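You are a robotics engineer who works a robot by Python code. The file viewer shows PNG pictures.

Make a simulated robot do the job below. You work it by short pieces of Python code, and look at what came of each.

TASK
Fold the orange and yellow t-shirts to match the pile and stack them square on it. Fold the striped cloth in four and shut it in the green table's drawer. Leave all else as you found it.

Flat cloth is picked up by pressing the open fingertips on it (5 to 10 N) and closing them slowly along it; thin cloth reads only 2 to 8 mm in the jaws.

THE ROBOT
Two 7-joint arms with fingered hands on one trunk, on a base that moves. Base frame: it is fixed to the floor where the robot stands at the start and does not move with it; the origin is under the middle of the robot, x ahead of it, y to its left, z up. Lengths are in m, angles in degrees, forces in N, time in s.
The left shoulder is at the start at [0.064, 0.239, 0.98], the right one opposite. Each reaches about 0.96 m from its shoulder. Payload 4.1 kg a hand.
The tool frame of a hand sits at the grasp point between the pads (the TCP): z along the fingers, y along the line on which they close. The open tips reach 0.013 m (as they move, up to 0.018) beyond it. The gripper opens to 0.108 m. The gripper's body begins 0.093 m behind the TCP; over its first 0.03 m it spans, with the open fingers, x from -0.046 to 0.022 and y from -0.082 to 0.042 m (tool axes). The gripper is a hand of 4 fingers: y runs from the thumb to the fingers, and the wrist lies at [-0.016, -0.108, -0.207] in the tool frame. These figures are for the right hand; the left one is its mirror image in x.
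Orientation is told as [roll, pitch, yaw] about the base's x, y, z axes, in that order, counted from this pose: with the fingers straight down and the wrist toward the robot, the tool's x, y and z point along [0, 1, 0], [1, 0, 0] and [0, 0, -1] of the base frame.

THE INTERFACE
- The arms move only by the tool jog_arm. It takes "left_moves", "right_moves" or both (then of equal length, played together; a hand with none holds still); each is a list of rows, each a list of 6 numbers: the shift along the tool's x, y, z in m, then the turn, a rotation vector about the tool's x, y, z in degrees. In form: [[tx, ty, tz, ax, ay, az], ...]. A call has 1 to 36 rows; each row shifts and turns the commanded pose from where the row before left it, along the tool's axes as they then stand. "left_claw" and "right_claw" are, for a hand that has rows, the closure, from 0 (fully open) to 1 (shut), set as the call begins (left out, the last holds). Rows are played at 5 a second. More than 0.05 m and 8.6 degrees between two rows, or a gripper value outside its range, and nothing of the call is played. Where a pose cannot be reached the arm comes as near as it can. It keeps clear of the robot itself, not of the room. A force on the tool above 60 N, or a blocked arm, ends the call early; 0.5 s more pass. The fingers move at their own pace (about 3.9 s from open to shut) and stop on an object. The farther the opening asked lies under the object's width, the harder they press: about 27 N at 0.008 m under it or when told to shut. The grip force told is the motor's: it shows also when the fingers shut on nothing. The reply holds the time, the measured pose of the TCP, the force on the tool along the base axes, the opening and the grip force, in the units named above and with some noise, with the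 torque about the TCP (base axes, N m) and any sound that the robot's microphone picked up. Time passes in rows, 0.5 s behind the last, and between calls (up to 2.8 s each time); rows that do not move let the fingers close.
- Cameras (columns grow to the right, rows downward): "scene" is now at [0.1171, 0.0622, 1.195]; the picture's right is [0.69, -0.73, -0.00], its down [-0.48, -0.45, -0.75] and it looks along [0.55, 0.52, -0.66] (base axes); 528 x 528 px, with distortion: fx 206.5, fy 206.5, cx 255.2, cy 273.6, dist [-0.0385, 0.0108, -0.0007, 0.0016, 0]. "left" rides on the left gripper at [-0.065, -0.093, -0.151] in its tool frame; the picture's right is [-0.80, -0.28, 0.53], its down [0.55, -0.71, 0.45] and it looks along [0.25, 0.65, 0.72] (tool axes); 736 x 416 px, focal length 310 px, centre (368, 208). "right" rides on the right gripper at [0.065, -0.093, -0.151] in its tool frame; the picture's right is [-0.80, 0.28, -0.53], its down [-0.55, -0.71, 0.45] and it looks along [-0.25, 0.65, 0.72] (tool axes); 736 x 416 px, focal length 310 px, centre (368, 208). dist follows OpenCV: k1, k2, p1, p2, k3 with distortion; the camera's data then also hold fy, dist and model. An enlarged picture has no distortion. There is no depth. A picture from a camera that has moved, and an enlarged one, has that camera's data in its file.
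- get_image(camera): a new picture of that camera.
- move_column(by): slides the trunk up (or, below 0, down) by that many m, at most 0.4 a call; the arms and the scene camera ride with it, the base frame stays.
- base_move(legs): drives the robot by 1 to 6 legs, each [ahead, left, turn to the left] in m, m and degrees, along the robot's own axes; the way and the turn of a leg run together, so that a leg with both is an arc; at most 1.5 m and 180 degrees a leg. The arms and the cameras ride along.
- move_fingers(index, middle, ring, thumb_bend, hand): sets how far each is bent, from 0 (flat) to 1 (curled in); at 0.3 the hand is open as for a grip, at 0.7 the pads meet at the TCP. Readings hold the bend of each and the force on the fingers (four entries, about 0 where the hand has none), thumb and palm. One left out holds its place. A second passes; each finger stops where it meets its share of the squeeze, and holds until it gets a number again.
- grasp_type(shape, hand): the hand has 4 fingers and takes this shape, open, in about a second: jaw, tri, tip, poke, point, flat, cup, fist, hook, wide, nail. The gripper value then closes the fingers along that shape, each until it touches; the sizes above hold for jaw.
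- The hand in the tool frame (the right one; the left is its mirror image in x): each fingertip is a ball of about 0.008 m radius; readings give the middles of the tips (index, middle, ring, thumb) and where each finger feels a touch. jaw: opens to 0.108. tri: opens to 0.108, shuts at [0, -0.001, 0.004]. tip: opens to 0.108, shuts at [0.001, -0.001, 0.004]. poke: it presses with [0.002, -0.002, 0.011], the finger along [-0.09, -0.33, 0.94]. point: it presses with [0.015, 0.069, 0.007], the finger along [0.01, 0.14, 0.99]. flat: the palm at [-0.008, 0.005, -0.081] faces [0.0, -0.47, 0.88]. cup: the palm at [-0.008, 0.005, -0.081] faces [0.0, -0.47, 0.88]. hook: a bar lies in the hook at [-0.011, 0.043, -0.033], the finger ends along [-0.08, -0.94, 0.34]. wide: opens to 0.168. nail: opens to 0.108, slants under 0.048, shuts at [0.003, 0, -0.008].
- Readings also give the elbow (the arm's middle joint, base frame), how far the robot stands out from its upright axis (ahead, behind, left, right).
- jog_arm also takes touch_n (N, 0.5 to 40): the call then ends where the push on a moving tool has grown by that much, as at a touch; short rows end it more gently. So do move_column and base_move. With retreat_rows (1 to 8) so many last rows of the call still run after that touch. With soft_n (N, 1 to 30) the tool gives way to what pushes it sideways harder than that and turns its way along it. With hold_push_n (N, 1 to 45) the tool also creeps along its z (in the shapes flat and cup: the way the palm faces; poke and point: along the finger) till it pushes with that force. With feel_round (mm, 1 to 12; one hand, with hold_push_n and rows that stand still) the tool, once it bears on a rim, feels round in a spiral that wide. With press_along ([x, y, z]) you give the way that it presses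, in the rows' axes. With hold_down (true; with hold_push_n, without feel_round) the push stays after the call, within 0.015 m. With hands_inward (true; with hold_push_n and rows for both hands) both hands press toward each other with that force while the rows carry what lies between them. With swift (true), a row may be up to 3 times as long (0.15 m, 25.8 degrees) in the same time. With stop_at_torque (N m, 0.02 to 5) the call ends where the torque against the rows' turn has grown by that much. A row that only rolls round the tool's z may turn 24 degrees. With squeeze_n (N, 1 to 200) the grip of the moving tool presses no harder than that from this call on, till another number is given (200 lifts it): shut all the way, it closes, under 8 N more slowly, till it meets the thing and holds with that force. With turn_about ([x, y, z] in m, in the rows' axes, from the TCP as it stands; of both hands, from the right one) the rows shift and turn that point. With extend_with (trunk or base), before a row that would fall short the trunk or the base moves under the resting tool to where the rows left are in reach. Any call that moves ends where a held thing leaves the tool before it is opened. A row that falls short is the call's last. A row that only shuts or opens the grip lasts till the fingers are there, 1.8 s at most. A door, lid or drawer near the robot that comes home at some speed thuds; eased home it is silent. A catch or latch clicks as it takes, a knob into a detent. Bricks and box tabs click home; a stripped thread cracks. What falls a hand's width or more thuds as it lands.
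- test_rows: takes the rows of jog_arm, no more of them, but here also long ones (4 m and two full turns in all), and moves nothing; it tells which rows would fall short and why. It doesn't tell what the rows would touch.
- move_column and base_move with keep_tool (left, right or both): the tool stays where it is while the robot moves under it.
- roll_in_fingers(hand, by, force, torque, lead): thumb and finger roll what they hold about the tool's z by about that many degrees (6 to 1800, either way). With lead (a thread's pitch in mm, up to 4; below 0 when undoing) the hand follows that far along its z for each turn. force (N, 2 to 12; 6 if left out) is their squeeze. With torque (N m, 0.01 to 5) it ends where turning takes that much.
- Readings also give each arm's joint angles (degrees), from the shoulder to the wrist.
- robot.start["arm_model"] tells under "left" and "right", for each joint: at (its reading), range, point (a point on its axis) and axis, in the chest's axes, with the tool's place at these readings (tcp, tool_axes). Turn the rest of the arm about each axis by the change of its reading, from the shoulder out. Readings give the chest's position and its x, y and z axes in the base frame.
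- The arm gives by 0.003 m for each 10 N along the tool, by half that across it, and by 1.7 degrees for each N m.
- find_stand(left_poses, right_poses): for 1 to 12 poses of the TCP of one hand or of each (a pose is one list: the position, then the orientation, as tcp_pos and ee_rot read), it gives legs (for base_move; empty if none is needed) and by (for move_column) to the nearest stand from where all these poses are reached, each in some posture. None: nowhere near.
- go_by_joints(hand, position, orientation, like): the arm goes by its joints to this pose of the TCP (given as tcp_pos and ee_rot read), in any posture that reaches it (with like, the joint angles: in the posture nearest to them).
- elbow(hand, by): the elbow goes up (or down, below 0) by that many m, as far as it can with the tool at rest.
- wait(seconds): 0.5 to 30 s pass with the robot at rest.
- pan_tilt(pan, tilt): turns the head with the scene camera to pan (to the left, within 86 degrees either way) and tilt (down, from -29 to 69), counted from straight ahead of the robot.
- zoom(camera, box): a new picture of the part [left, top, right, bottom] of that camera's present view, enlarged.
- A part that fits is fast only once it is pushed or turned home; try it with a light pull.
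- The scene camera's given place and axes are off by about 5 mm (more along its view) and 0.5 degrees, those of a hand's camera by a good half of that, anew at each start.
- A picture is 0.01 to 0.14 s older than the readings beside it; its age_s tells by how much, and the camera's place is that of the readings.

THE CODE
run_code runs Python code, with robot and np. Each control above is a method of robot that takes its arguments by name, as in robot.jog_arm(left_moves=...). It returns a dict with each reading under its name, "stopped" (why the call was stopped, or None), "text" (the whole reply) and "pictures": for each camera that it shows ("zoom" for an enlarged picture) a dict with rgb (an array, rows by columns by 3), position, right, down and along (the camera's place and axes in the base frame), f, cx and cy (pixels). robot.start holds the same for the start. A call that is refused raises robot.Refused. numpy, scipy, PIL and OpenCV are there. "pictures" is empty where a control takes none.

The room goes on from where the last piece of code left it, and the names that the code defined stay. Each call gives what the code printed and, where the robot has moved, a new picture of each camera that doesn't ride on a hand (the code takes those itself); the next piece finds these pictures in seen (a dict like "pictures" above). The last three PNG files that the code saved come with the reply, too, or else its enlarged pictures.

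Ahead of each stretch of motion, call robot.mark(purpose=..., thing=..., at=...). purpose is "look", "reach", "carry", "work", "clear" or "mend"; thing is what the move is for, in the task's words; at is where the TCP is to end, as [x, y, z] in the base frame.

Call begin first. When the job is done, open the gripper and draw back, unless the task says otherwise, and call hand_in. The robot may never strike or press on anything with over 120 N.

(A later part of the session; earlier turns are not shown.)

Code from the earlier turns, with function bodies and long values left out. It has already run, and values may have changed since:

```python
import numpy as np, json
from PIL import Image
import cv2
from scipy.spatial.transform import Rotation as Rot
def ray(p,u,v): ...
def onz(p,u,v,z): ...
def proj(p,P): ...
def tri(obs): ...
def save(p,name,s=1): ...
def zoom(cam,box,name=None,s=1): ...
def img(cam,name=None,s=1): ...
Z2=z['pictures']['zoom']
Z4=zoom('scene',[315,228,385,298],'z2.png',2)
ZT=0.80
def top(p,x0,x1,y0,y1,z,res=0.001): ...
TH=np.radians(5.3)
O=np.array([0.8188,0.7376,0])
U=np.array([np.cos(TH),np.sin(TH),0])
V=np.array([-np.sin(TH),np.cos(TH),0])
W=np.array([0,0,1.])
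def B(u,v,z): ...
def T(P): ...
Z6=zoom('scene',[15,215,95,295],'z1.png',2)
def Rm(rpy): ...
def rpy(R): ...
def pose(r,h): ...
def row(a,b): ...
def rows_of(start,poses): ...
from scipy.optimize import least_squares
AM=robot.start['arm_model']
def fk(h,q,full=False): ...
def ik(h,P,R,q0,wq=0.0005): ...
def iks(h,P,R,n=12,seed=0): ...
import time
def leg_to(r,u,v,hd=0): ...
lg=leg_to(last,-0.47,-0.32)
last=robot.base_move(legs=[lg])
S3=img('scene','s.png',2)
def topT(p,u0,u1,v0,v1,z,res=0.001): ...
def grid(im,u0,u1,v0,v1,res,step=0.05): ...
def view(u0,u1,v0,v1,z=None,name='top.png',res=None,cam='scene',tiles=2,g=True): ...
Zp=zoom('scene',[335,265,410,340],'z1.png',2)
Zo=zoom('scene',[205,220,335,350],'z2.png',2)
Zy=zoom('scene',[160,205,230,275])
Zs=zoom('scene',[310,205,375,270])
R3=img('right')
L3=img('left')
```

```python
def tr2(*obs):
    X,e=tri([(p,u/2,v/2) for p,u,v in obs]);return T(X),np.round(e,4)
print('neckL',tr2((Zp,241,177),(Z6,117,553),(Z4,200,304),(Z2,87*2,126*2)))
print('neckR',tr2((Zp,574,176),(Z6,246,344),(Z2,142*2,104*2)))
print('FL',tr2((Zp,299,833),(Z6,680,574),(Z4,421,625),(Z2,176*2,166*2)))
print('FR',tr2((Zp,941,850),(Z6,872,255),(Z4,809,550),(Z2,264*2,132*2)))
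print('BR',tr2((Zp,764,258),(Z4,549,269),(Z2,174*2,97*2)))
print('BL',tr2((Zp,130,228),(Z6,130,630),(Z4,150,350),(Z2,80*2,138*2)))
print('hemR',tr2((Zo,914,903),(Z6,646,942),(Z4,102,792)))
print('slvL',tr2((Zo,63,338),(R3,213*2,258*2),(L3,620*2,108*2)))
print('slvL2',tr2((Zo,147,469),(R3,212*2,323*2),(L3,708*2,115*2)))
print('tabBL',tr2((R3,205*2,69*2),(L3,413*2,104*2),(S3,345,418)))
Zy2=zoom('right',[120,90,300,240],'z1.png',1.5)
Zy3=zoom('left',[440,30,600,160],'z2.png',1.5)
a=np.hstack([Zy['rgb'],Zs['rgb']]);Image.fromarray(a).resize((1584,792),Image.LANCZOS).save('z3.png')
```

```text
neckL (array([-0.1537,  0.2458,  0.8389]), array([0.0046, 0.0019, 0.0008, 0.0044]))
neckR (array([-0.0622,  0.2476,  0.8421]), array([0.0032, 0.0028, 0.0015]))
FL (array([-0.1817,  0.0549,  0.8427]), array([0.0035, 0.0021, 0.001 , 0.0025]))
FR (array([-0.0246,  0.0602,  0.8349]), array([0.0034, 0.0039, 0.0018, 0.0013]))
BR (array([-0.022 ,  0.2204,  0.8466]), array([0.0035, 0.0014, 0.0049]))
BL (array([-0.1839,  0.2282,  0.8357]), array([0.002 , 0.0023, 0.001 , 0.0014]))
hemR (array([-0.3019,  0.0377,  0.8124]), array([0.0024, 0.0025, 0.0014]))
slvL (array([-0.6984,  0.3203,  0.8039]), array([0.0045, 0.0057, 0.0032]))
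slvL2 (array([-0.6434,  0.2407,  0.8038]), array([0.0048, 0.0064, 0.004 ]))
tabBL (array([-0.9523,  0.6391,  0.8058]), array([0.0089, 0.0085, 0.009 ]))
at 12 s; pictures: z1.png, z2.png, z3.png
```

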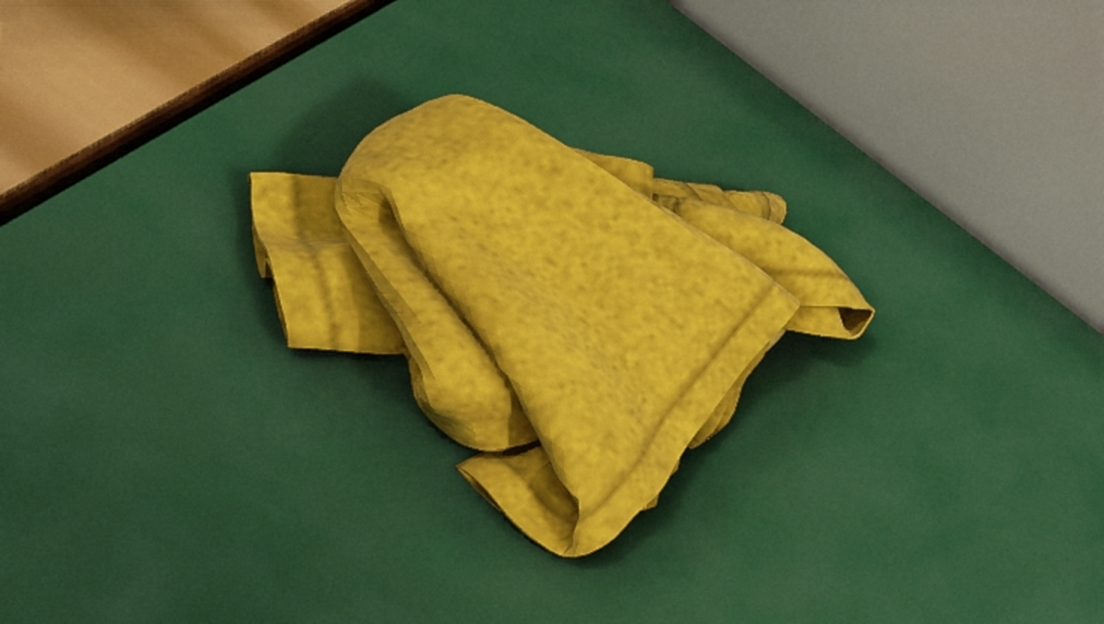

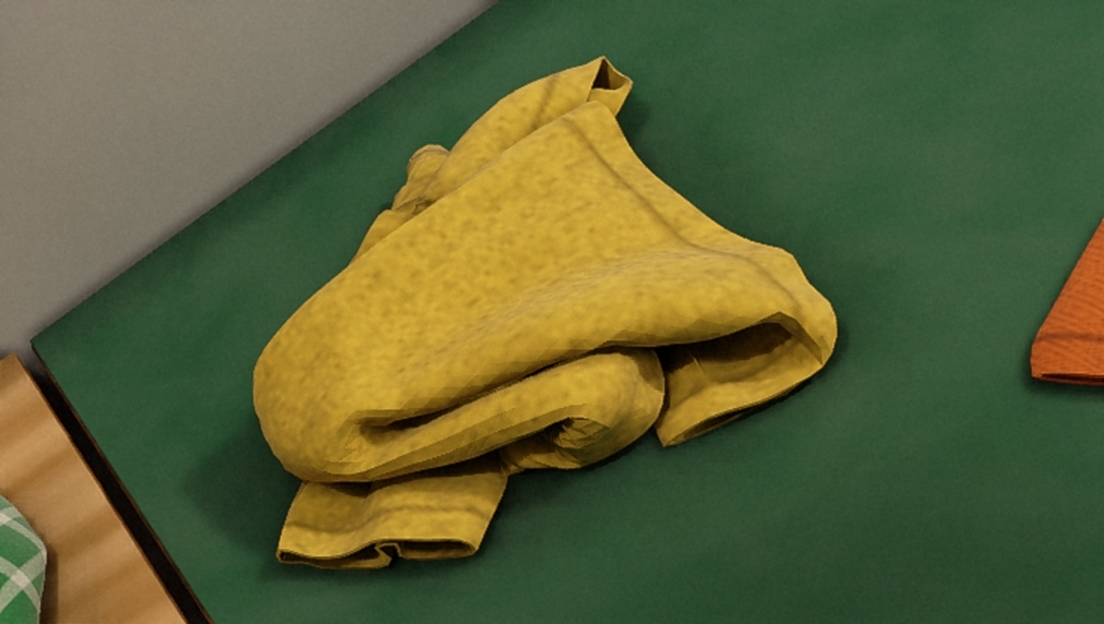

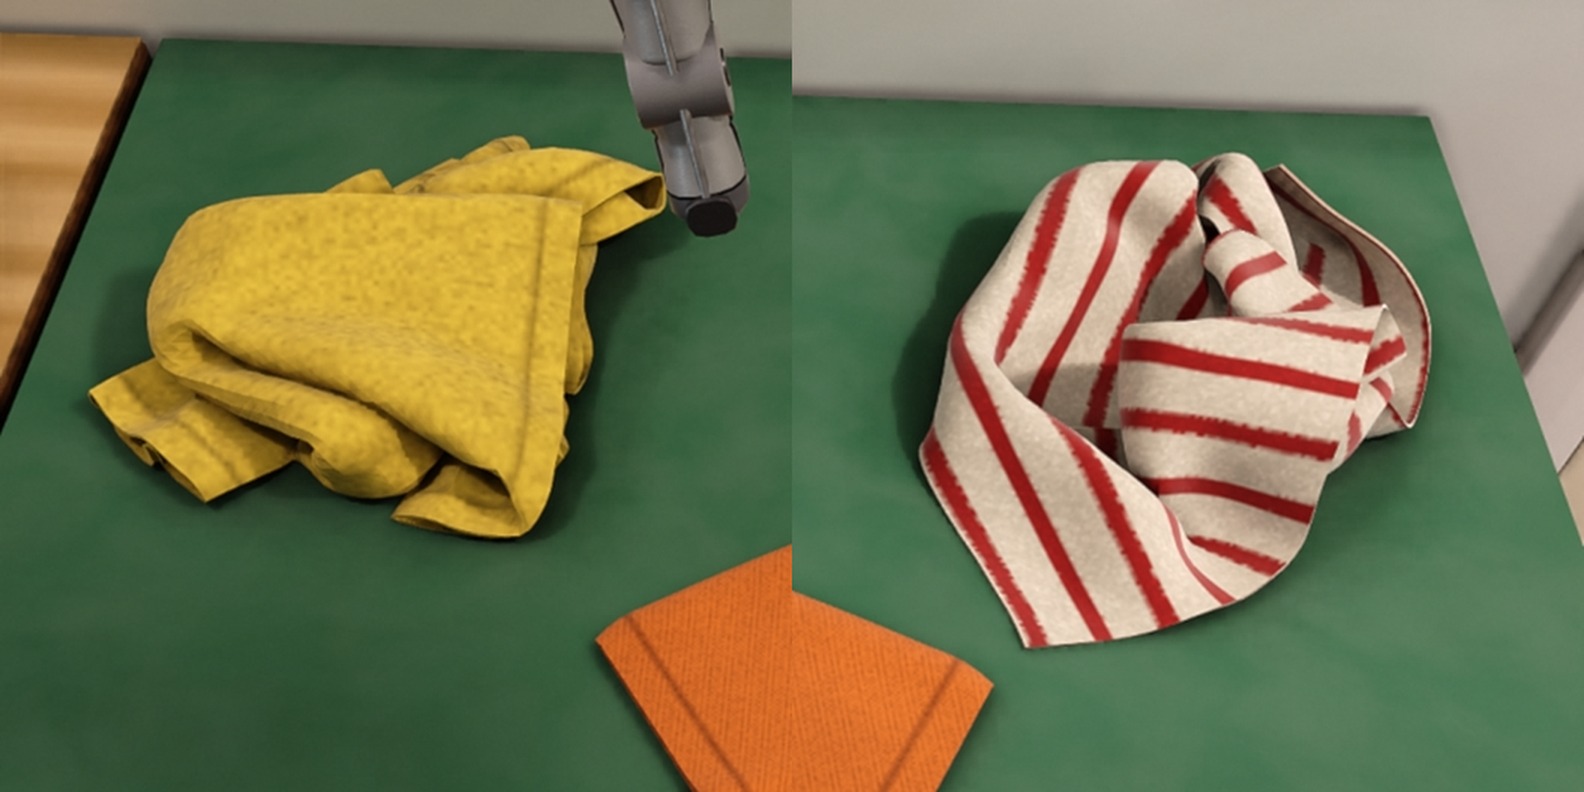

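```python
def inter(h,idx):
    m=AM[h];A=np.zeros((3,3));b=np.zeros(3)
    for i in idx:
        a=np.array(m['axis'][i]);a/=np.linalg.norm(a);M=np.eye(3)-np.outer(a,a);A+=M;b+=M@np.array(m['point'][i])
    X=np.linalg.solve(A,b)
    return X,[np.linalg.norm(np.cross(X-np.array(m['point'][i]),m['axis'][i])) for i in idx]
for h in AM: print(inter(h,[0,1,2]),inter(h,[4,5,6]))
def rodr(a,t):
    K=np.array([[0,-a[2],a[1]],[a[2],0,-a[0]],[-a[1],a[0],0]]);return np.eye(3)+np.sin(t)*K+(1-np.cos(t))*K@K
KM={h:dict(ax=[np.array(a)/np.linalg.norm(a) for a in AM[h]['axis']],pt=np.array(AM[h]['point']),at=np.array(AM[h]['at']),rg=np.array(AM[h]['range']),tcp=np.array(AM[h]['tcp']),Rt=np.array(AM[h]['tool_axes']).T,S=inter(h,[0,1,2])[0],Wc=inter(h,[4,5,6])[0]) for h in AM}
def fkj(h,q):
    m=KM[h];R=np.eye(3);t=np.zeros(3);pts=[];axs=[]
    for i in range(7):
        p=m['pt'][i];pts.append(R@p+t);axs.append(R@m['ax'][i])
        Ri=rodr(m['ax'][i],np.radians(q[i]-m['at'][i]));t=R@(p-Ri@p)+t;R=R@Ri
    P=R@m['tcp']+t;pts=np.array(pts);axs=np.array(axs)
    J=np.vstack([np.cross(axs,P-pts).T,axs.T])
    return P,R@m['Rt'],J,pts
def pk1(a,p,q):
    p=p-a*(a@p);q=q-a*(a@q);return np.arctan2(a@np.cross(p,q),p@q)
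def three(a1,a2,a3,R):
    p=a3;q=R@a3;d=a1@a2
    al=(d*(a2@p)-a1@q)/(d*d-1);be=(d*(a1@q)-a2@p)/(d*d-1);c=np.cross(a1,a2)
    g2=(1-al*al-be*be-2*al*be*d)/(c@c)
    if g2<0: return []
    out=[]
    for g in (np.sqrt(g2),-np.sqrt(g2)):
        zc=al*a1+be*a2+g*c;t2=pk1(a2,p,zc);t1=pk1(a1,zc,q)
        R3=(rodr(a1,t1)@rodr(a2,t2)).T@R
        x=np.cross(a3,a2);out.append(np.array([t1,t2,pk1(a3,x,R3@x)]))
    return out
def wrap(a): return (a+180)%360-180
def ik_all(h,P,R,psis=np.arange(-30,181,5),margin=3):
    # psi: 0 elbow down, 90 elbow out, 180 elbow up
    m=KM[h];Rd=R@m['Rt'].T;Wc=P+Rd@(m['Wc']-m['tcp']);S=m['S'];D=np.linalg.norm(Wc-S)
    q4s=np.linspace(4,143,140);a4=m['ax'][3];p4=m['pt'][3]
    if 'Dtab' not in m: m['Dtab']=np.array([np.linalg.norm(rodr(a4,np.radians(x-m['at'][3]))@(m['Wc']-p4)+p4-S) for x in q4s])
    Dt=m['Dtab'];k=np.argmax(Dt)
    if D>Dt[k] or D<Dt[-1]: return []
    q4=np.interp(-D,-Dt[k:],q4s[k:]);R4=rodr(a4,np.radians(q4-m['at'][3]))
    w0=R4@(m['Wc']-p4)+p4-S;n0=w0/np.linalg.norm(w0);e0=p4-S;e0=e0-n0*(e0@n0);e0/=np.linalg.norm(e0)
    n=(Wc-S)/D;dn=np.array([0,0,-1.]);dn=dn-n*(dn@n);dn/=np.linalg.norm(dn);ou=np.cross(n,dn)*(1 if h=='left' else -1)
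    out=[]
    for ps in psis:
        e=dn*np.cos(np.radians(ps))+ou*np.sin(np.radians(ps))
        Rs=np.stack([n,e,np.cross(n,e)],1)@np.stack([n0,e0,np.cross(n0,e0)],1).T
        for s in three(*m['ax'][:3],Rs):
            qs=wrap(np.degrees(s)+m['at'][:3])
            if np.any(qs<m['rg'][:3,0]+margin) or np.any(qs>m['rg'][:3,1]-margin): continue
            for w_ in three(*m['ax'][4:],(Rs@R4).T@Rd):
                qw=wrap(np.degrees(w_)+m['at'][4:])
                if np.any(qw<m['rg'][4:,0]+margin) or np.any(qw>m['rg'][4:,1]-margin): continue
                out.append((ps,np.r_[qs,q4,qw]))
    return out
P,R=fk('right',last['right_joint angles'])
for ps,q in ik_all('right',P,R,np.arange(0,181,15)): print(ps,q.round(0),np.linalg.norm(fk('right',q)[0]-P).round(4))
def fam(h,q): return 'A' if (q[5]>0)==(h=='right') else 'B'
for P in ([0.37,0.0],[0.64,-0.27],[0.64,0.0],[0.37,-0.12]):
  print(P)
  for yaw in (-90,-45,0,30,60,90,120):
    s=ik_all('right',np.array(P+[0.815-1.3]),Rm([0,0,yaw]),np.arange(15,136,15))
    print('  ',yaw,' '.join('%s%d:(%d,%d,%d)'%(fam('right',q),ps,q[4],q[5],q[6]) for ps,q in sorted(s,key=lambda x:fam('right',x[1]))))
```

```text
807)]) (array([0.4673, 0.0574, 0.0968]), [np.float64(0.032573344462061914), np.float64(3.7997067253931e-05), np.float64(0.03257343381468913)])
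75 [  83.   23.  -52.  101.   50. -107.   79.] 0.1294
75 [  83.   23.  -52.  101. -130.  107. -101.] 0.0059
90 [ 93.  29. -64. 101.  60. -97.  86.] 0.1305
90 [  93.   29.  -64.  101. -120.   97.  -94.] 0.0023
105 [103.  32. -77. 101.  69. -87.  92.] 0.131
105 [ 103.   32.  -77.  101. -111.   87.  -88.] 0.0092
120 [115.  32. -90. 101.  77. -75.  96.] 0.1307
120 [ 115.   32.  -90.  101. -103.   75.  -84.] 0.0152
135 [ 126.   31. -103.  101.   85.  -63.   98.] 0.1295
135 [ 126.   31. -103.  101.  -95.   63.  -82.] 0.0205
150 [ 136.   27. -115.  101.   94.  -51.   99.] 0.1273
150 [ 136.   27. -115.  101.  -86.   51.  -81.] 0.0253
165 [ 145.   20. -127.  101.  104.  -39.   97.] 0.1241
165 [ 145.   20. -127.  101.  -76.   39.  -83.] 0.0303
180 [ 153.   13. -137.  101.  119.  -28.   90.] 0.1191
180 [ 153.   13. -137.  101.  -61.   28.  -90.] 0.0382
[0.37, 0.0]
   -90 A90:(-107,108,15) A105:(-97,97,18) A120:(-88,85,19) A135:(-79,73,19) B90:(72,-108,-164) B105:(82,-97,-161) B120:(91,-85,-160) B135:(100,-73,-160)
   -45 A90:(-135,108,-20) A105:(-125,99,-11) A120:(-117,88,-4) A135:(-110,77,1) B90:(44,-108,159) B105:(54,-99,168)
   0 A105:(-154,87,-49) A120:(-149,81,-36) A135:(-145,74,-24) B15:(-18,-88,51) B30:(-11,-92,64) B45:(-4,-95,77) B60:(3,-95,91) B75:(11,-94,104) B90:(18,-91,118) B105:(25,-87,130) B120:(30,-81,143) B135:(34,-74,155)
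   30 B15:(0,-75,18) B30:(3,-75,32) B45:(5,-75,46) B60:(8,-74,60) B75:(10,-72,74) B90:(12,-70,88) B105:(13,-67,102) B120:(14,-65,117) B135:(14,-62,132)
   60 A15:(-156,75,161) A60:(-151,58,-158) A75:(-153,53,-143) A90:(-156,47,-127) B15:(23,-75,-18) B30:(26,-70,-5) B45:(28,-64,7) B60:(28,-58,21) B75:(26,-53,36) B90:(23,-47,52) B105:(17,-43,69) B120:(9,-41,89) B135:(1,-40,109)
   90 A15:(-138,86,130) A30:(-132,77,140) A45:(-127,68,149) A60:(-124,58,158) A75:(-122,47,168) A105:(-128,26,-165) A120:(-144,18,-139) B15:(41,-86,-49) B30:(47,-77,-39) B45:(52,-68,-30) B60:(55,-58,-21) B75:(57,-47,-11) B90:(56,-37,0) B105:(51,-26,14) B120:(35,-18,40) B135:(0,-14,85)
   120 A15:(-130,101,106) A30:(-120,91,114) A45:(-112,81,120) A60:(-105,69,124) A75:(-98,57,128) A90:(-90,45,129) A105:(-81,33,129) A120:(-68,20,123) A135:(-33,10,96) B15:(49,-101,-73) B30:(59,-91,-65) B45:(67,-81,-59) B60:(74,-69,-55) B75:(82,-57,-51) B90:(89,-45,-50) B105:(98,-33,-50) B120:(112,-20,-56) B135:(146,-10,-83)
[0.64, -0.27]
   -90 A15:(154,103,-86) A75:(-147,103,-51) A90:(-133,98,-43) A105:(-121,91,-37) A120:(-109,83,-33) A135:(-98,74,-31) B15:(-25,-103,93) B30:(-11,-107,101) B45:(3,-108,111) B60:(18,-106,120) B75:(32,-103,128) B90:(46,-98,136) B105:(58,-91,142) B120:(70,-83,146) B135:(81,-74,148)
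   -45 A75:(-158,81,-86) A90:(-149,77,-76) A105:(-141,71,-67) A120:(-133,65,-58) A135:(-126,57,-50) B15:(-17,-80,52) B30:(-7,-83,62) B45:(1,-84,72) B60:(11,-83,83) B75:(21,-81,93) B90:(30,-77,103) B105:(38,-71,112) B120:(46,-65,120) B135:(53,-57,129)
   0 A45:(-156,61,-156) A60:(-151,57,-144) A75:(-147,52,-133) A90:(-144,47,-121) A105:(-143,41,-109) A120:(-143,35,-94) A135:(-146,29,-78) B15:(11,-67,1) B30:(17,-65,12) B45:(23,-61,23) B60:(28,-57,35) B75:(32,-52,46) B90:(35,-47,58) B105:(36,-41,70) B120:(36,-35,85) B135:(33,-29,101)
   30 A15:(-147,71,145) A30:(-139,65,154) A45:(-132,59,162) A105:(-109,25,-165) A120:(-108,16,-155) A135:(-117,7,-135) B15:(32,-71,-34) B30:(40,-65,-25) B45:(47,-59,-17) B60:(54,-51,-9) B75:(60,-43,-1) B90:(65,-34,5) B105:(70,-25,14) B120:(71,-16,24) B135:(63,-7,44)
   60 A15:(-134,83,113) A30:(-123,76,119) A45:(-112,69,124) A60:(-101,60,127) A75:(-90,52,129) A90:(-77,43,128) A105:(-62,35,124) A120:(-42,27,115) A135:(-14,23,98) B15:(45,-83,-66) B30:(56,-76,-60) B45:(67,-69,-55) B60:(78,-60,-52) B75:(89,-52,-50) B90:(102,-43,-51) B105:(117,-35,-55) B120:(137,-27,-64)
   90 A15:(-132,96,85) A30:(-118,91,90) A45:(-105,84,93) A60:(-92,77,95) A75:(-79,70,94) A90:(-65,63,92) A105:(-50,57,88) A120:(-33,52,82) A135:(-15,49,74) B15:(48,-96,-94) B30:(61,-91,-89) B45:(74,-84,-86) B60:(87,-77,-84) B75:(100,-70,-85) B90:(114,-63,-87) B105:(129,-57,-91) B120:(146,-52,-97)
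   120 A15:(-139,108,57) A30:(-124,104,61) A45:(-109,100,64) A60:(-95,94,66) A75:(-81,89,66) A90:(-67,84,65) A105:(-52,79,63) A120:(-38,75,59) A135:(-22,72,54) B15:(40,-108,-122) B30:(55,-104,-118) B45:(70,-100,-115) B60:(84,-94,-113) B75:(98,-89,-113) B90:(112,-84,-114) B105:(127,-79,-116) B120:(141,-75,-120) B135:(157,-72,-125)
[0.64, 0.0]
   -90 A15:(158,106,-61) A60:(-154,107,-44) A75:(-139,104,-39) A90:(-124,100,-35) A105:(-110,96,-32) A120:(-96,91,-31) A135:(-82,85,-31) B15:(-21,-106,118) B30:(-6,-108,124) B45:(9,-108,129) B60:(25,-107,135) B75:(40,-104,140) B90:(55,-100,144) B105:(69,-96,147) B120:(83,-91,148) B135:(97,-85,148)
   -45 A15:(155,89,-102) A75:(-153,90,-70) A90:(-141,86,-62) A105:(-129,81,-56) A120:(-117,74,-51) A135:(-106,66,-47) B15:(-24,-89,77) B30:(-12,-92,85) B45:(0,-93,93) B60:(13,-93,101) B75:(26,-90,109) B90:(38,-86,117) B105:(50,-81,123) B120:(62,-74,128) B135:(73,-66,132)
   0 A75:(-155,65,-107) A90:(-148,60,-97) A105:(-141,55,-88) A120:(-135,49,-79) A135:(-130,43,-69) B15:(-7,-69,32) B30:(0,-70,42) B45:(8,-69,52) B60:(16,-68,62) B75:(24,-65,72) B90:(31,-60,82) B105:(38,-55,91) B120:(44,-49,100) B135:(49,-43,110)
   30 A45:(-151,57,-164) A60:(-145,53,-154) A75:(-140,47,-144) A90:(-136,41,-134) A105:(-132,35,-122) A120:(-131,28,-110) A135:(-134,22,-94) B15:(14,-63,-4) B30:(21,-61,5) B45:(28,-57,15) B60:(34,-53,25) B75:(39,-47,35) B90:(43,-41,45) B105:(47,-35,56) B120:(48,-28,69) B135:(45,-22,85)
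   60 A15:(-144,68,138) A30:(-135,63,145) A45:(-126,57,152) A60:(-117,50,158) A75:(-108,42,163) A90:(-98,34,167) A120:(-73,18,166) A135:(-45,10,150) B15:(35,-68,-41) B30:(44,-63,-34) B45:(53,-57,-27) B60:(62,-50,-21) B75:(71,-42,-16) B90:(81,-34,-12) B105:(91,-26,-10) B120:(106,-18,-13) B135:(134,-10,-29)
   90 A15:(-133,80,106) A30:(-121,75,110) A45:(-108,69,114) A60:(-96,62,116) A75:(-83,56,116) A90:(-69,49,115) A105:(-52,43,110) A120:(-34,38,103) A135:(-12,35,93) B15:(46,-80,-73) B30:(58,-75,-69) B45:(71,-69,-65) B60:(83,-62,-63) B75:(96,-56,-63) B90:(110,-49,-64) B105:(127,-43,-69) B120:(145,-38,-76)
   120 A15:(-135,92,75) A30:(-120,89,78) A45:(-106,85,80) A60:(-92,81,81) A75:(-77,77,81) A90:(-63,72,80) A105:(-48,69,78) A120:(-32,65,74) A135:(-16,63,70) B15:(44,-92,-104) B30:(59,-89,-101) B45:(73,-85,-99) B60:(87,-81,-98) B75:(102,-77,-98) B90:(116,-72,-99) B105:(131,-69,-101) B120:(147,-65,-105)
[0.37, -0.12]
   -90 A90:(-117,110,11) A105:(-108,98,16) A120:(-101,86,20) A135:(-94,73,23) B90:(62,-110,-168) B105:(71,-98,-163) B120:(78,-86,-159) B135:(85,-73,-156)
   -45 A15:(152,107,-100) A90:(-148,108,-28) A105:(-139,101,-16) A120:(-132,91,-6) A135:(-127,81,3) B15:(-27,-107,79) B90:(31,-108,151) B105:(40,-101,163)
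   0 B15:(-10,-78,34) B30:(-7,-81,48) B45:(-4,-83,62) B60:(0,-84,76) B75:(3,-85,90) B90:(7,-84,105) B105:(10,-83,119) B120:(13,-81,133) B135:(16,-78,147)
   30 B15:(14,-72,-4) B30:(14,-69,9) B45:(14,-66,24) B60:(13,-64,40) B75:(11,-62,55) B90:(8,-60,71) B105:(5,-59,87) B120:(2,-58,104) B135:(0,-59,120)
   60 A15:(-144,81,141) A30:(-141,73,152) A45:(-139,65,164) A90:(-148,41,-152) A105:(-157,35,-132) B15:(35,-81,-38) B30:(38,-73,-27) B45:(40,-65,-15) B60:(40,-57,-3) B75:(37,-48,10) B90:(32,-41,27) B105:(22,-35,47) B120:(7,-32,71) B135:(-7,-33,97)
   90 A15:(-132,96,115) A30:(-125,86,124) A45:(-119,75,132) A60:(-115,64,139) A75:(-112,52,146) A90:(-110,40,154) A105:(-112,27,163) B15:(47,-96,-64) B30:(54,-86,-55) B45:(60,-75,-47) B60:(64,-64,-40) B75:(67,-52,-33) B90:(69,-40,-25) B105:(67,-27,-16) B120:(58,-16,1) B135:(10,-8,57)
   120 A30:(-117,102,101) A45:(-109,90,107) A60:(-102,78,111) A75:(-95,65,114) A90:(-88,52,115) A105:(-79,40,114) A120:(-67,27,109) A135:(-42,16,90) B30:(62,-101,-78) B45:(70,-90,-72) B60:(77,-78,-68) B75:(84,-65,-65) B90:(91,-52,-64) B105:(100,-39,-65) B120:(112,-27,-70) B135:(137,-16,-89)
at 12 s; pictures: none, as the robot has not moved
```

```python
YT=95.3
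def ori(yaw,a=0,b=0):
    # yaw from the table's 'away' direction; a: fingers' side down; b: about the closing line
    return Rm([0,0,YT+yaw])@Rot.from_euler('XY',[a,b],degrees=True).as_matrix()
def chest(r=None):
    r=r or last
    return np.array(r['chest position']),np.array(r['chest axes']).T
def tochest(P,R,ch=None):
    c,A=ch or chest();return A.T@(P-c),A.T@R
def refine(h,P,R,q,n=15):
    q=q.copy()
    for i in range(n):
        p,r_,J,_=fkj(h,q);e=np.r_[P-p,Rot.from_matrix(R@r_.T).as_rotvec()]
        if np.abs(e).max()<2e-4: return q,True
        dq=J.T@np.linalg.solve(J@J.T+1e-4*np.eye(6),e);dq*=min(1,0.3/np.abs(dq).max());q+=np.degrees(dq)
    return q,False
def margin(h,q): rg=KM[h]['rg'];return min((q-rg[:,0]).min(),(rg[:,1]-q).min())
def swivel(h,q):
    p,r_,J,pts=fkj(h,q);S=KM[h]['S'];n=pts[5]-S;n/=np.linalg.norm(n);e=pts[3]-S;e-=n*(e@n)
    dn=np.array([0,0,-1.]);dn=dn-n*(dn@n);dn/=np.linalg.norm(dn);ou=np.cross(n,dn)*(1 if h=='left' else -1)
    return np.degrees(np.arctan2(e@ou,e@dn))
def solB(h,P,R,psi=55,ch=None):
    Pc,Rc=tochest(P,R,ch);sg=1 if h=='right' else -1;best=None
    for q0 in ([40,30,-50,80,40,-60,0],[20,45,-55,110,50,-60,-20],[55,25,-60,50,80,-60,-60],[40,30,-50,90,0,-70,70]):
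        q=np.array(q0,float)*[1,1,sg,1,sg,sg,sg]
        for it in range(25):
            q,ok=refine(h,Pc,Rc,q)
            if not ok: break
            d=psi-swivel(h,q)
            if abs(d)<1: break
            N=np.linalg.svd(fkj(h,q)[2])[2][-1];g=(swivel(h,q+N*0.5)-swivel(h,q))/0.5
            q=q+N*np.clip(d/g,-12,12)
        if ok and fam(h,q)=='B' and (best is None or margin(h,q)>margin(h,best)): best=q
        if best is not None and margin(h,best)>5: break
    return best
class Fr:
    def __init__(s,u,v,ang): s.u,s.v,s.a=u,v,ang
    def uv(s,x,t):
        c,n=np.cos(np.radians(s.a)),np.sin(np.radians(s.a));return s.u+c*x-n*t,s.v+n*x+c*t
    def P(s,x,t,z): return B(*s.uv(x,t),z)
    def pose(s,x,t,z,yaw,a=0,b=0): return s.P(x,t,z),ori(yaw+s.a,a,b)
    def inv(s,u,v):
        c,n=np.cos(np.radians(s.a)),np.sin(np.radians(s.a));du,dv=u-s.u,v-s.v;return np.array([c*du+n*dv,-n*du+c*dv])
ZT=0.804
# shirt outline measured again at its true height
pts={n:T(onz(Zo,u/2,v/2,0.807))[:2] for n,(u,v) in dict(hL=(196,906),hR=(914,903),cL=(63,338),cL2=(147,469),pL=(224,444),pR=(836,442),cR=(985,333),cR2=(916,467),nL=(427,186),nR=(607,186)).items()}
m=(pts['hL']+pts['hR'])/2;d=pts['hR']-pts['hL'];F=Fr(m[0],m[1],np.degrees(np.arctan2(d[1],d[0])));print(F.__dict__)
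print({k:F.inv(*v).round(3).tolist() for k,v in pts.items()})
for h,ps in (('left',[F.pose(-0.21,0.29,0.94,-75,-4),F.pose(-0.21,0.29,0.823,-75,-4),F.pose(0.04,0.29,0.84,-100,25),F.pose(0.13,0.02,0.823,-90,0),F.pose(-0.055,0.0,0.823,-25,0),F.pose(-0.055,0.37,0.85,-25,20)]),
             ('right',[F.pose(-0.13,0.02,0.94,90,0),F.pose(-0.13,0.02,0.823,90,0),F.pose(-0.04,0.02,0.84,90,-25),F.pose(0.21,0.29,0.823,75,-4),F.pose(-0.04,0.29,0.84,100,25),F.pose(0.055,0.0,0.823,25,0),F.pose(0.055,0.37,0.85,25,20)])):
    for P,R in ps:
        q=solB(h,P,R)
        print(h,None if q is None else (q.round(0),fkj(h,q)[3][3].round(2),fkj(h,q)[3][5].round(2)))
for h,p_ in (('left',F.pose(-0.21,0.29,0.94,-75,-4)),('right',F.pose(-0.13,0.02,0.94,90,0))):
    q1=solB(h,*p_);q0=np.array(last[h+'_joint angles']);c,A=chest()
    print(h,np.array([T(c+A@fkj(h,q0+(q1-q0)*s)[0]) for s in np.linspace(0,1,9)]).round(2).tolist())
```

```text
{'u': np.float64(-0.44816552220922634), 'v': np.float64(0.03103321703031015), 'a': np.float64(2.8976966100293877)}
{'hL': [-0.15, -0.0], 'hR': [0.15, -0.0], 'cL': [-0.239, 0.297], 'cL2': [-0.189, 0.217], 'pL': [-0.152, 0.231], 'pR': [0.152, 0.232], 'cR': [0.239, 0.299], 'cR2': [0.189, 0.217], 'nL': [-0.049, 0.402], 'nR': [0.05, 0.402]}
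left (array([ 39.,  38., -29.,  75., -97.,  71., 125.]), array([ 0.33,  0.43, -0.21]), array([ 0.62,  0.27, -0.16]))
left (array([ 35.,  33., -33.,  63., -96.,  62., 112.]), array([ 0.32,  0.4 , -0.25]), array([ 0.62,  0.27, -0.27]))
left (array([  62.,   -4.,  -31.,   29., -136.,   78.,  112.]), array([ 0.41,  0.13, -0.17]), array([ 0.66, -0.09, -0.22]))
left (array([  41.,   11.,  -65.,   89., -128.,   58.,  163.]), array([ 0.34,  0.25, -0.28]), array([ 0.38, -0.08, -0.27]))
left (array([  28.,   30.,  -67.,  128., -174.,   86.,  238.]), array([ 0.27,  0.39, -0.29]), array([ 0.26,  0.05, -0.27]))
left (array([  59.,    8.,  -29.,   39., -145.,   71.,  182.]), array([ 0.42,  0.21, -0.18]), array([ 0.7 ,  0.02, -0.22]))
right (array([ 41.,  28., -67., 133.,  47., -73.,   8.]), array([ 0.34, -0.36, -0.25]), array([ 0.38, -0.04, -0.15]))
right (array([ 34.,  28., -75., 120.,  39., -59.,   0.]), array([ 0.3 , -0.37, -0.28]), array([ 0.38, -0.04, -0.27]))
right (array([ 11.,  40., -49., 125.,  72., -46., -43.]), array([ 0.16, -0.47, -0.3 ]), array([ 0.38, -0.21, -0.32]))
right (array([ 31.,  40., -28.,  81.,  82., -68., -57.]), array([ 0.29, -0.45, -0.24]), array([ 0.62, -0.39, -0.28]))
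right (array([ 55.,  15., -58.,  73.,  62., -82., -42.]), array([ 0.41, -0.26, -0.2 ]), array([ 0.65, -0.03, -0.22]))
right (array([  9.,  46., -73., 134., -10., -71.,  60.]), array([ 0.14, -0.49, -0.28]), array([ 0.26, -0.18, -0.27]))
right (array([ 53.,  23., -53.,  68.,  49., -72.,  22.]), array([ 0.4 , -0.32, -0.19]), array([ 0.7 , -0.14, -0.22]))
left [[-1.03, 0.08, 1.14], [-1.07, 0.18, 1.18], [-1.09, 0.25, 1.24], [-1.06, 0.3, 1.28], [-0.98, 0.34, 1.3], [-0.87, 0.37, 1.27], [-0.75, 0.37, 1.18], [-0.68, 0.35, 1.06], [-0.67, 0.31, 0.94]]
right [[-0.6, 0.23, 1.17], [-0.66, 0.1, 1.15], [-0.7, -0.0, 1.2], [-0.72, -0.03, 1.3], [-0.72, 0.04, 1.36], [-0.72, 0.13, 1.32], [-0.7, 0.19, 1.2], [-0.65, 0.15, 1.05], [-0.58, 0.04, 0.94]]
at 12 s; pictures: none, as the robot has not moved
```

```python
def solB(h,P,R,psi=55,ch=None):
    Pc,Rc=tochest(P,R,ch);best=None
    seeds={'right':([40,30,-50,80,40,-60,0],[20,45,-55,110,50,-60,-20],[55,25,-60,50,80,-60,-60],[40,30,-50,90,0,-70,70]),
           'left':([40,35,-30,75,83,-70,-55],[40,11,-65,90,52,-58,-17],[28,30,-67,128,6,-86,58],[-15,67,35,135,70,-86,27],[40,30,50,80,140,-60,-70],[40,30,50,80,100,-60,0])}[h]
    for q0 in seeds:
        q=np.array(q0,float)
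        for it in range(25):
            q,ok=refine(h,Pc,Rc,q)
            if not ok: break
            d=psi-swivel(h,q)
            if abs(d)<1: break
            N=np.linalg.svd(fkj(h,q)[2])[2][-1];g=(swivel(h,q+N*0.5)-swivel(h,q))/0.5
            q=q+N*np.clip(d/g,-12,12)
        if ok and q[5]<0 and (best is None or margin(h,q)>margin(h,best)): best=q
        if best is not None and margin(h,best)>5: break
    return best
print('now',swivel('left',np.array(last['left_joint angles'])),fkj('left',np.array(last['left_joint angles']))[3])
for h,ps in (('left',[F.pose(-0.21,0.29,0.94,-75,-4),F.pose(-0.21,0.29,0.823,-75,-4),F.pose(0.04,0.29,0.84,-100,25),F.pose(0.13,0.02,0.823,-90,0),F.pose(0.04,0.02,0.84,-90,-25),F.pose(-0.055,0.0,0.823,-25,0),F.pose(-0.055,0.37,0.85,-25,20)]),):
    for P,R in ps:
      for psi in (40,70):
        q=solB(h,P,R,psi)
        print(h,psi,None if q is None else (q.round(0),fkj(h,q)[3][3].round(2),fkj(h,q)[3][5].round(2)))
t=robot.test_rows(left_moves=rows_of(pose(last,'left'),[F.pose(-0.21,0.29,0.94,-75,-4),F.pose(-0.21,0.29,0.823,-75,-4),F.pose(-0.09,0.29,0.92,-88,10),F.pose(0.04,0.29,0.84,-100,25)]))
print(t['text'])
```

```text
now 58.21724198491826 [[ 0.067   0.1635  0.0009]
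 [ 0.0613  0.2369  0.0017]
 [ 0.0422  0.3422 -0.0401]
 [ 0.0262  0.5971 -0.1273]
 [ 0.1218  0.5758 -0.0767]
 [ 0.3131  0.5318  0.0503]
 [ 0.3464  0.5319  0.0064]]
left 40 (array([ 34.,  31., -22.,  99.,  69., -81., -34.]), array([ 0.31,  0.4 , -0.25]), array([ 0.62,  0.27, -0.16]))
left 70 (array([ 44.,  47., -46., 100.,  83., -59., -29.]), array([ 0.34,  0.47, -0.16]), array([ 0.62,  0.27, -0.16]))
left 40 (array([ 30.,  26., -26.,  86.,  66., -72., -46.]), array([ 0.29,  0.38, -0.28]), array([ 0.62,  0.27, -0.27]))
left 70 (array([ 39.,  41., -50.,  88.,  81., -52., -40.]), array([ 0.33,  0.44, -0.21]), array([ 0.62,  0.27, -0.27]))
left 40 (array([ 59.,  -4., -49.,  51.,  51., -82., -46.]), array([ 0.39,  0.13, -0.19]), array([ 0.66, -0.09, -0.22]))
left 70 (array([ 66.,   2., -68.,  54.,  70., -72., -39.]), array([ 0.42,  0.15, -0.15]), array([ 0.66, -0.09, -0.22]))
left 40 (array([ 32.,   8., -71., 105.,  35., -67.,  -2.]), array([ 0.29,  0.24, -0.32]), array([ 0.38, -0.08, -0.27]))
left 70 (array([ 52.,  14., -91., 106.,  37., -49.,  21.]), array([ 0.39,  0.26, -0.23]), array([ 0.38, -0.08, -0.27]))
left 40 (array([ 16.,  25., -57., 119.,  53., -46., -29.]), array([ 0.19,  0.37, -0.34]), array([ 0.38,  0.08, -0.32]))
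left 70 (array([ 36.,  35., -84., 117.,  36., -21.,   3.]), array([ 0.3 ,  0.41, -0.26]), array([ 0.38,  0.08, -0.32]))
left 40 (array([ 18.,  27., -81., 126., -12., -85.,  65.]), array([ 0.2 ,  0.38, -0.33]), array([ 0.26,  0.05, -0.27]))
left 70 (array([  42.,   31., -104.,  128.,   -6.,  -86.,   94.]), array([ 0.33,  0.38, -0.25]), array([ 0.26,  0.05, -0.27]))
left 40 (array([ 55.,   7., -46.,  55.,  38., -74.,  23.]), array([ 0.4,  0.2, -0.2]), array([ 0.7 ,  0.02, -0.22]))
left 70 (array([ 63.,  14., -68.,  59.,  56., -65.,  33.]), array([ 0.43,  0.24, -0.15]), array([ 0.7 ,  0.02, -0.22]))
left hand would fall short: row 3, 4 (row 3: the arm would meet the other arm; short by 0.042 m and 5.0 degrees; another posture of the arm reaches the last pose; with extend_with the robot looks for a place from which the rows are in reach)
left fingertips at the last pose, as now bent (base frame): [[0.421, 1.01, 0.811], [0.422, 1.029, 0.811], [0.425, 1.046, 0.814], [0.312, 1.029, 0.864]]
at 12 s; pictures: scene
```

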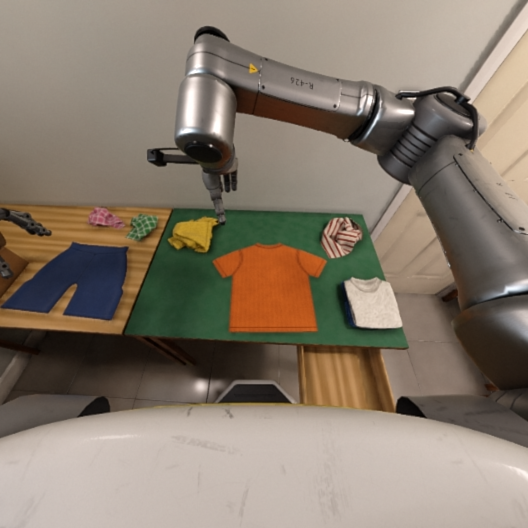

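```python
from scipy.interpolate import PchipInterpolator, CubicSpline
from scipy.spatial.transform import Slerp
def fl(x): return [float(a) for a in x]
def mark(purpose,thing,at): robot.mark(purpose=purpose,thing=thing,at=fl(at[0] if isinstance(at,tuple) else at))
def dist(a,b): return np.linalg.norm(a[0]-b[0]),np.degrees(Rot.from_matrix(a[1].T@b[1]).magnitude())
def curve(wps,ks):
    Ps=np.array([w[0] for w in wps]);f=PchipInterpolator(ks,Ps) if len(wps)>2 else (lambda s:Ps[0]+(Ps[1]-Ps[0])*(s-ks[0])/(ks[1]-ks[0]))
    sl=Slerp(ks,Rot.from_matrix([w[1] for w in wps]))
    return lambda s:(np.array(f(s)),sl(np.clip(s,ks[0],ks[-1])).as_matrix())
def plan(left=None,right=None,step=0.035,ang=7.0,n=None,ease=0.5,start=None):
    W_={h:[(start or {}).get(h) or pose(last,h)]+list(w) for h,w in (('left',left),('right',right)) if w is not None}
    def seg(w): return np.array([max(dist(a,b)[0]/step,dist(a,b)[1]/ang,0.05) for a,b in zip(w[:-1],w[1:])])
    S_={h:seg(w) for h,w in W_.items()}
    if len(S_)==2 and len(S_['left'])==len(S_['right']): S_['left']=S_['right']=np.maximum(S_['left'],S_['right'])
    C={h:curve(W_[h],np.r_[0,np.cumsum(S_[h])]/S_[h].sum()) for h in W_}
    n=n or max(2,int(np.ceil(max(s.sum() for s in S_.values())*(1+0.3*ease))))
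    while True:
        x=np.linspace(0,1,n+1)[1:];s=(1-ease)*x+ease*(3*x*x-2*x**3)
        out={h+'_moves':rows_of(W_[h][0],[C[h](k) for k in s]) for h in W_}
        if all(np.linalg.norm(r_[:3])<0.049 and np.linalg.norm(r_[3:])<8.5 for v in out.values() for r_ in v): return out
        n+=1
def state(r=None):
    r=r or last
    for h in ('left','right'):
        P,R=pose(r,h);y=R[:,1];yw=wrap(np.degrees(np.arctan2(y[1],y[0]))-YT)
        print(h[0].upper(),'uvz',T(P).round(4),'yaw %.0f'%yw,'a %.0f'%np.degrees(np.arcsin(-y[2])),'F',r[h+'_force'],'w',r[h+'_gripper_width'],'gf',r[h+'_gripper_force'],'ff',r[h+'_finger forces'],'q',np.round(r[h+'_joint angles']).astype(int).tolist())
    known=set(robot.start.keys())
    print('t',r.get('clock'),'stopped',r['stopped'],{k:v for k,v in r.items() if k not in known},'chest z',r['chest position'][2])
def test(pl):
    n=len(next(iter(pl.values())))
    t=robot.test_rows(**pl)['text'];ok='fall short' not in t
    print(n,'rows:','ok' if ok else '\n'.join(x for x in t.split('\n') if 'fingertips' not in x));return ok
def jog(pl,check=True,**kw):
    global last
    n=len(next(iter(pl.values())))
    if check and n<=36 and not test(pl): raise RuntimeError('falls short')
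    for i in range(0,n,36):
        last=robot.jog_arm(**{k:v[i:i+36] for k,v in pl.items()},**kw)
        if last['stopped']: break
    state();return last
def tips(h,r=None):
    r=r or last;P,R=pose(r,h);return np.array([T(P+R@np.array(t)) for t in r[h+'_fingertips']])
pR=F.pose(-0.131,0.022,0.95,90,0)
mark('reach','orange t-shirt',pR)
last=robot.go_by_joints(hand='right',position=fl(pR[0]),orientation=fl(rpy(pR[1])),like=fl(solB('right',*pR)))
state()
gL=F.pose(-0.209,0.287,0.85,-75,-4);gR=F.pose(-0.131,0.022,0.85,90,0)
pl=plan(left=[F.pose(-0.26,0.28,0.95,-68,-4),gL],right=[F.pose(-0.131,0.022,0.90,90,0),gR])
test(pl)
img('right','r.png',1.5)
```

```text
L uvz [-1.0311  0.0847  1.1367] yaw 2 a 0 F [0.9, 0.0, -0.8] w 0.1075 gf 0.1 ff [0.0, 0.0, 0.1, 0.0, 0.0, 0.0] q [-15, 67, 35, 136, 70, -86, 27]
R uvz [-0.5809  0.0472  0.9491] yaw 93 a 0 F [-1.1, 0.6, 0.8] w 0.108 gf 0.0 ff [0.0, 0.0, 0.1, 0.0, 0.1, 0.0] q [42, 28, -67, 134, 48, -73, 9]
t 16.4 stopped None {} chest z 1.2988
18 rows: ok
at 16 s; pictures: scene, r.png
```

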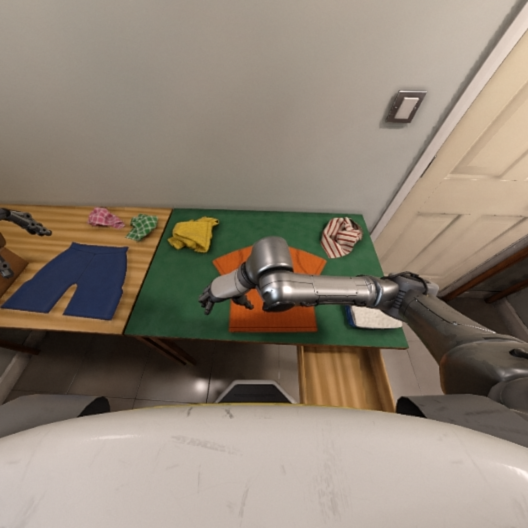

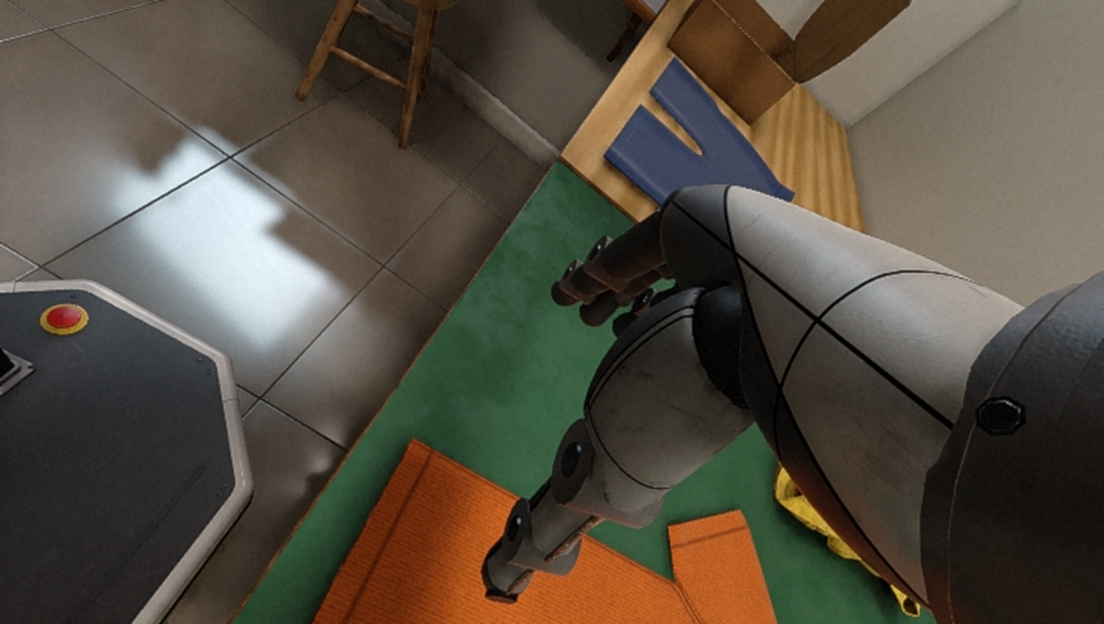

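```python
Ra=img('right')
print('hem corner by hand camera',F.inv(*T(onz(Ra,413/1.5,438/1.5,0.807))[:2]),F.inv(*T(onz(Ra,668/1.5,524/1.5,0.807))[:2]),F.inv(*T(onz(Ra,740/1.5,509/1.5,0.807))[:2]))
mark('reach','orange t-shirt',gL)
jog(pl,left_claw=0.6,right_claw=0.6)
print(last['left_fingertips'],last['right_fingertips'])
Lb=img('left','l.png',1.5);Rb=img('right','r.png',1.5)
```

```text
hem corner by hand camera [-0.1477  0.005 ] [-0.1853  0.2172] [-0.2338  0.2977]
18 rows: ok
L uvz [-0.6711  0.3065  0.8509] yaw -72 a -4 F [0.2, -0.1, 0.4] w 0.0439 gf 0.0 ff [0.0, 0.0, 0.0, 0.0, 0.1, 0.1] q [34, 37, -37, 93, 73, -63, -38]
R uvz [-0.5799  0.0459  0.8515] yaw 93 a -0 F [-1.3, 1.5, 0.4] w 0.0437 gf 0.0 ff [0.0, 0.1, 0.1, 0.1, 0.0, 0.0] q [34, 28, -73, 124, 40, -64, 1]
t 21.2 stopped None {"left joints allow a turn about the tool's z of": [150.0, -110.0], "right joints allow a turn about the tool's z of": [110.0, -230.0]} chest z 1.2994
[[-0.0085, 0.0297, 0.0042], [0.0105, 0.0289, 0.0044], [0.0268, 0.03, -0.0003], [0.0024, -0.0291, 0.0021]] [[0.0078, 0.0293, 0.0044], [-0.0102, 0.0296, 0.004], [-0.0271, 0.0309, -0.0001], [-0.0015, -0.03, 0.0027]]
at 21 s; pictures: scene, l.png, r.png
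```

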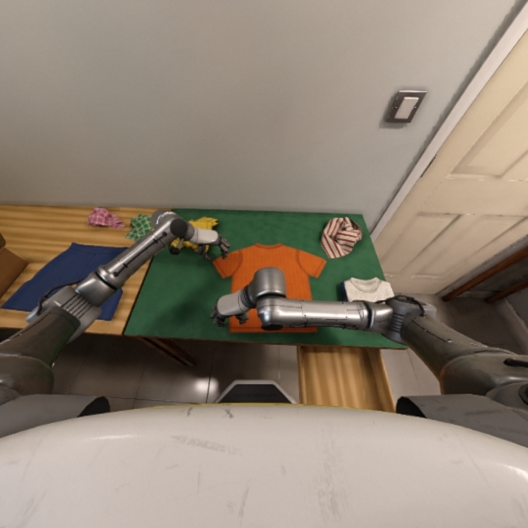

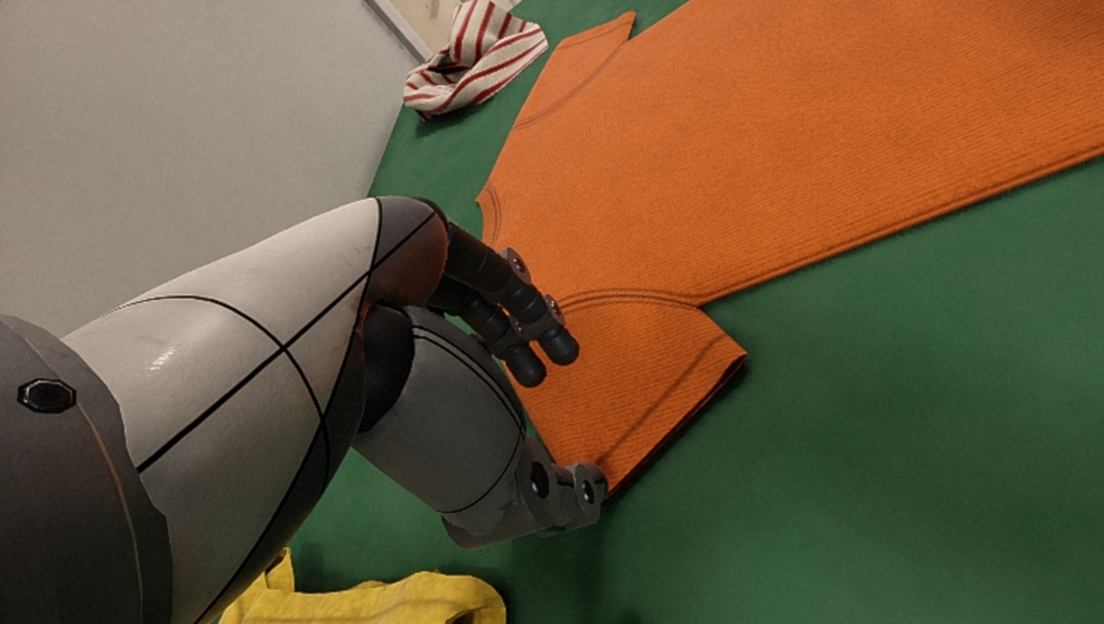

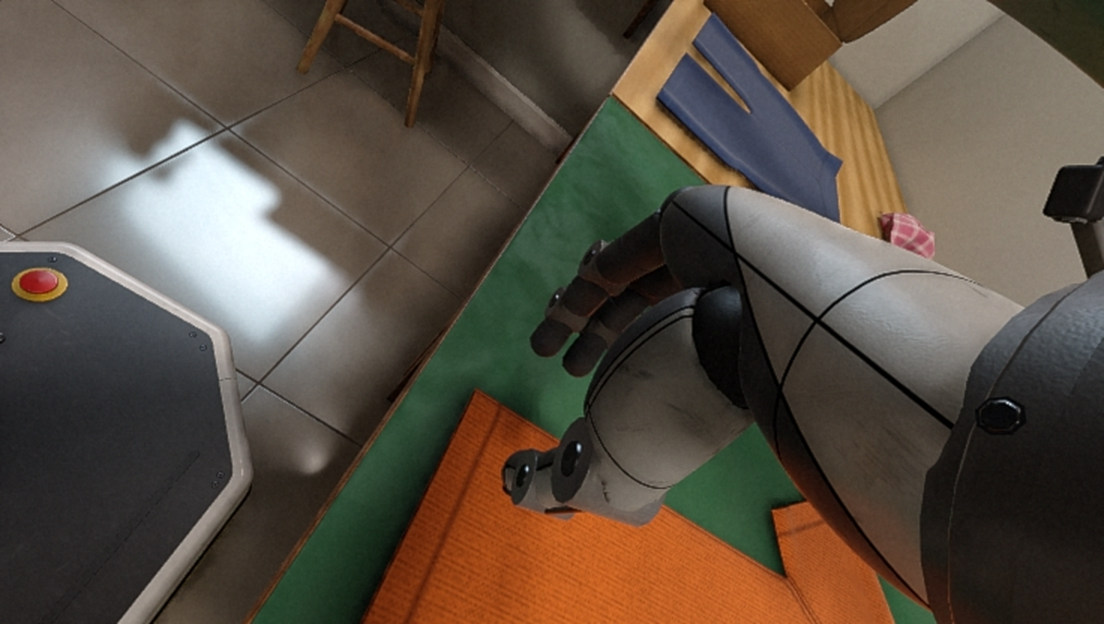

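```python
def sf(X): X=T(X);return np.r_[F.inv(*X[:2]),X[2]].round(4)
X,e=tri([(Ra,413/1.5,438/1.5),(Rb,476/1.5,389/1.5),(Zo,98,453)]);print(sf(X),e)
X,e=tri([(Ra,668/1.5,524/1.5),(Rb,771/1.5,509/1.5),(Lb,747/1.5,354/1.5)]);print(sf(X),e)
X,e=tri([(Ra,675/1.5,582/1.5),(Rb,785/1.5,575/1.5),(Lb,699/1.5,306/1.5)]);print(sf(X),e)
for zz in (0.807,0.812):
  print(zz,[sf(onz(Lb,u/1.5,v/1.5,zz)) for u,v in [(747,354),(608,492),(699,306)]],[sf(onz(Rb,u/1.5,v/1.5,zz)) for u,v in [(476,389),(556,438)]])
for h in ('left','right'): print(h,[np.r_[F.inv(*t[:2]),t[2]].round(3).tolist() for t in tips(h)])
zoom('left',[340,180,520,360],'z1.png');zoom('right',[280,200,460,380],'z2.png')
```

```text
[-0.1525  0.0062  0.7938] [np.float64(0.0008449381503116682), np.float64(0.0011184445776744483), np.float64(0.0018965104698754427)]
[-0.1859  0.2192  0.8042] [np.float64(0.0007692668974903733), np.float64(0.0006990586720270693), np.float64(0.00015386966791720784)]
[-0.1503  0.2344  0.8014] [np.float64(0.001233019907506107), np.float64(0.0005950137576358275), np.float64(0.0006632879809187405)]
0.807 [array([-0.1873,  0.2189,  0.807 ]), array([-0.2312,  0.2908,  0.807 ]), array([-0.1549,  0.2328,  0.807 ])] [array([-0.1458,  0.004 ,  0.807 ]), array([-0.1458,  0.0523,  0.807 ])]
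0.812 [array([-0.1901,  0.2183,  0.812 ]), array([-0.2328,  0.2883,  0.812 ]), array([-0.1585,  0.2318,  0.812 ])] [array([-0.143 ,  0.0027,  0.812 ]), array([-0.143 ,  0.0499,  0.812 ])]
left [[-0.178, 0.286, 0.849], [-0.183, 0.304, 0.849], [-0.187, 0.32, 0.853], [-0.237, 0.281, 0.847]]
right [[-0.16, 0.014, 0.847], [-0.16, 0.032, 0.848], [-0.162, 0.049, 0.852], [-0.101, 0.023, 0.849]]
at 21 s; pictures: z1.png, z2.png
```

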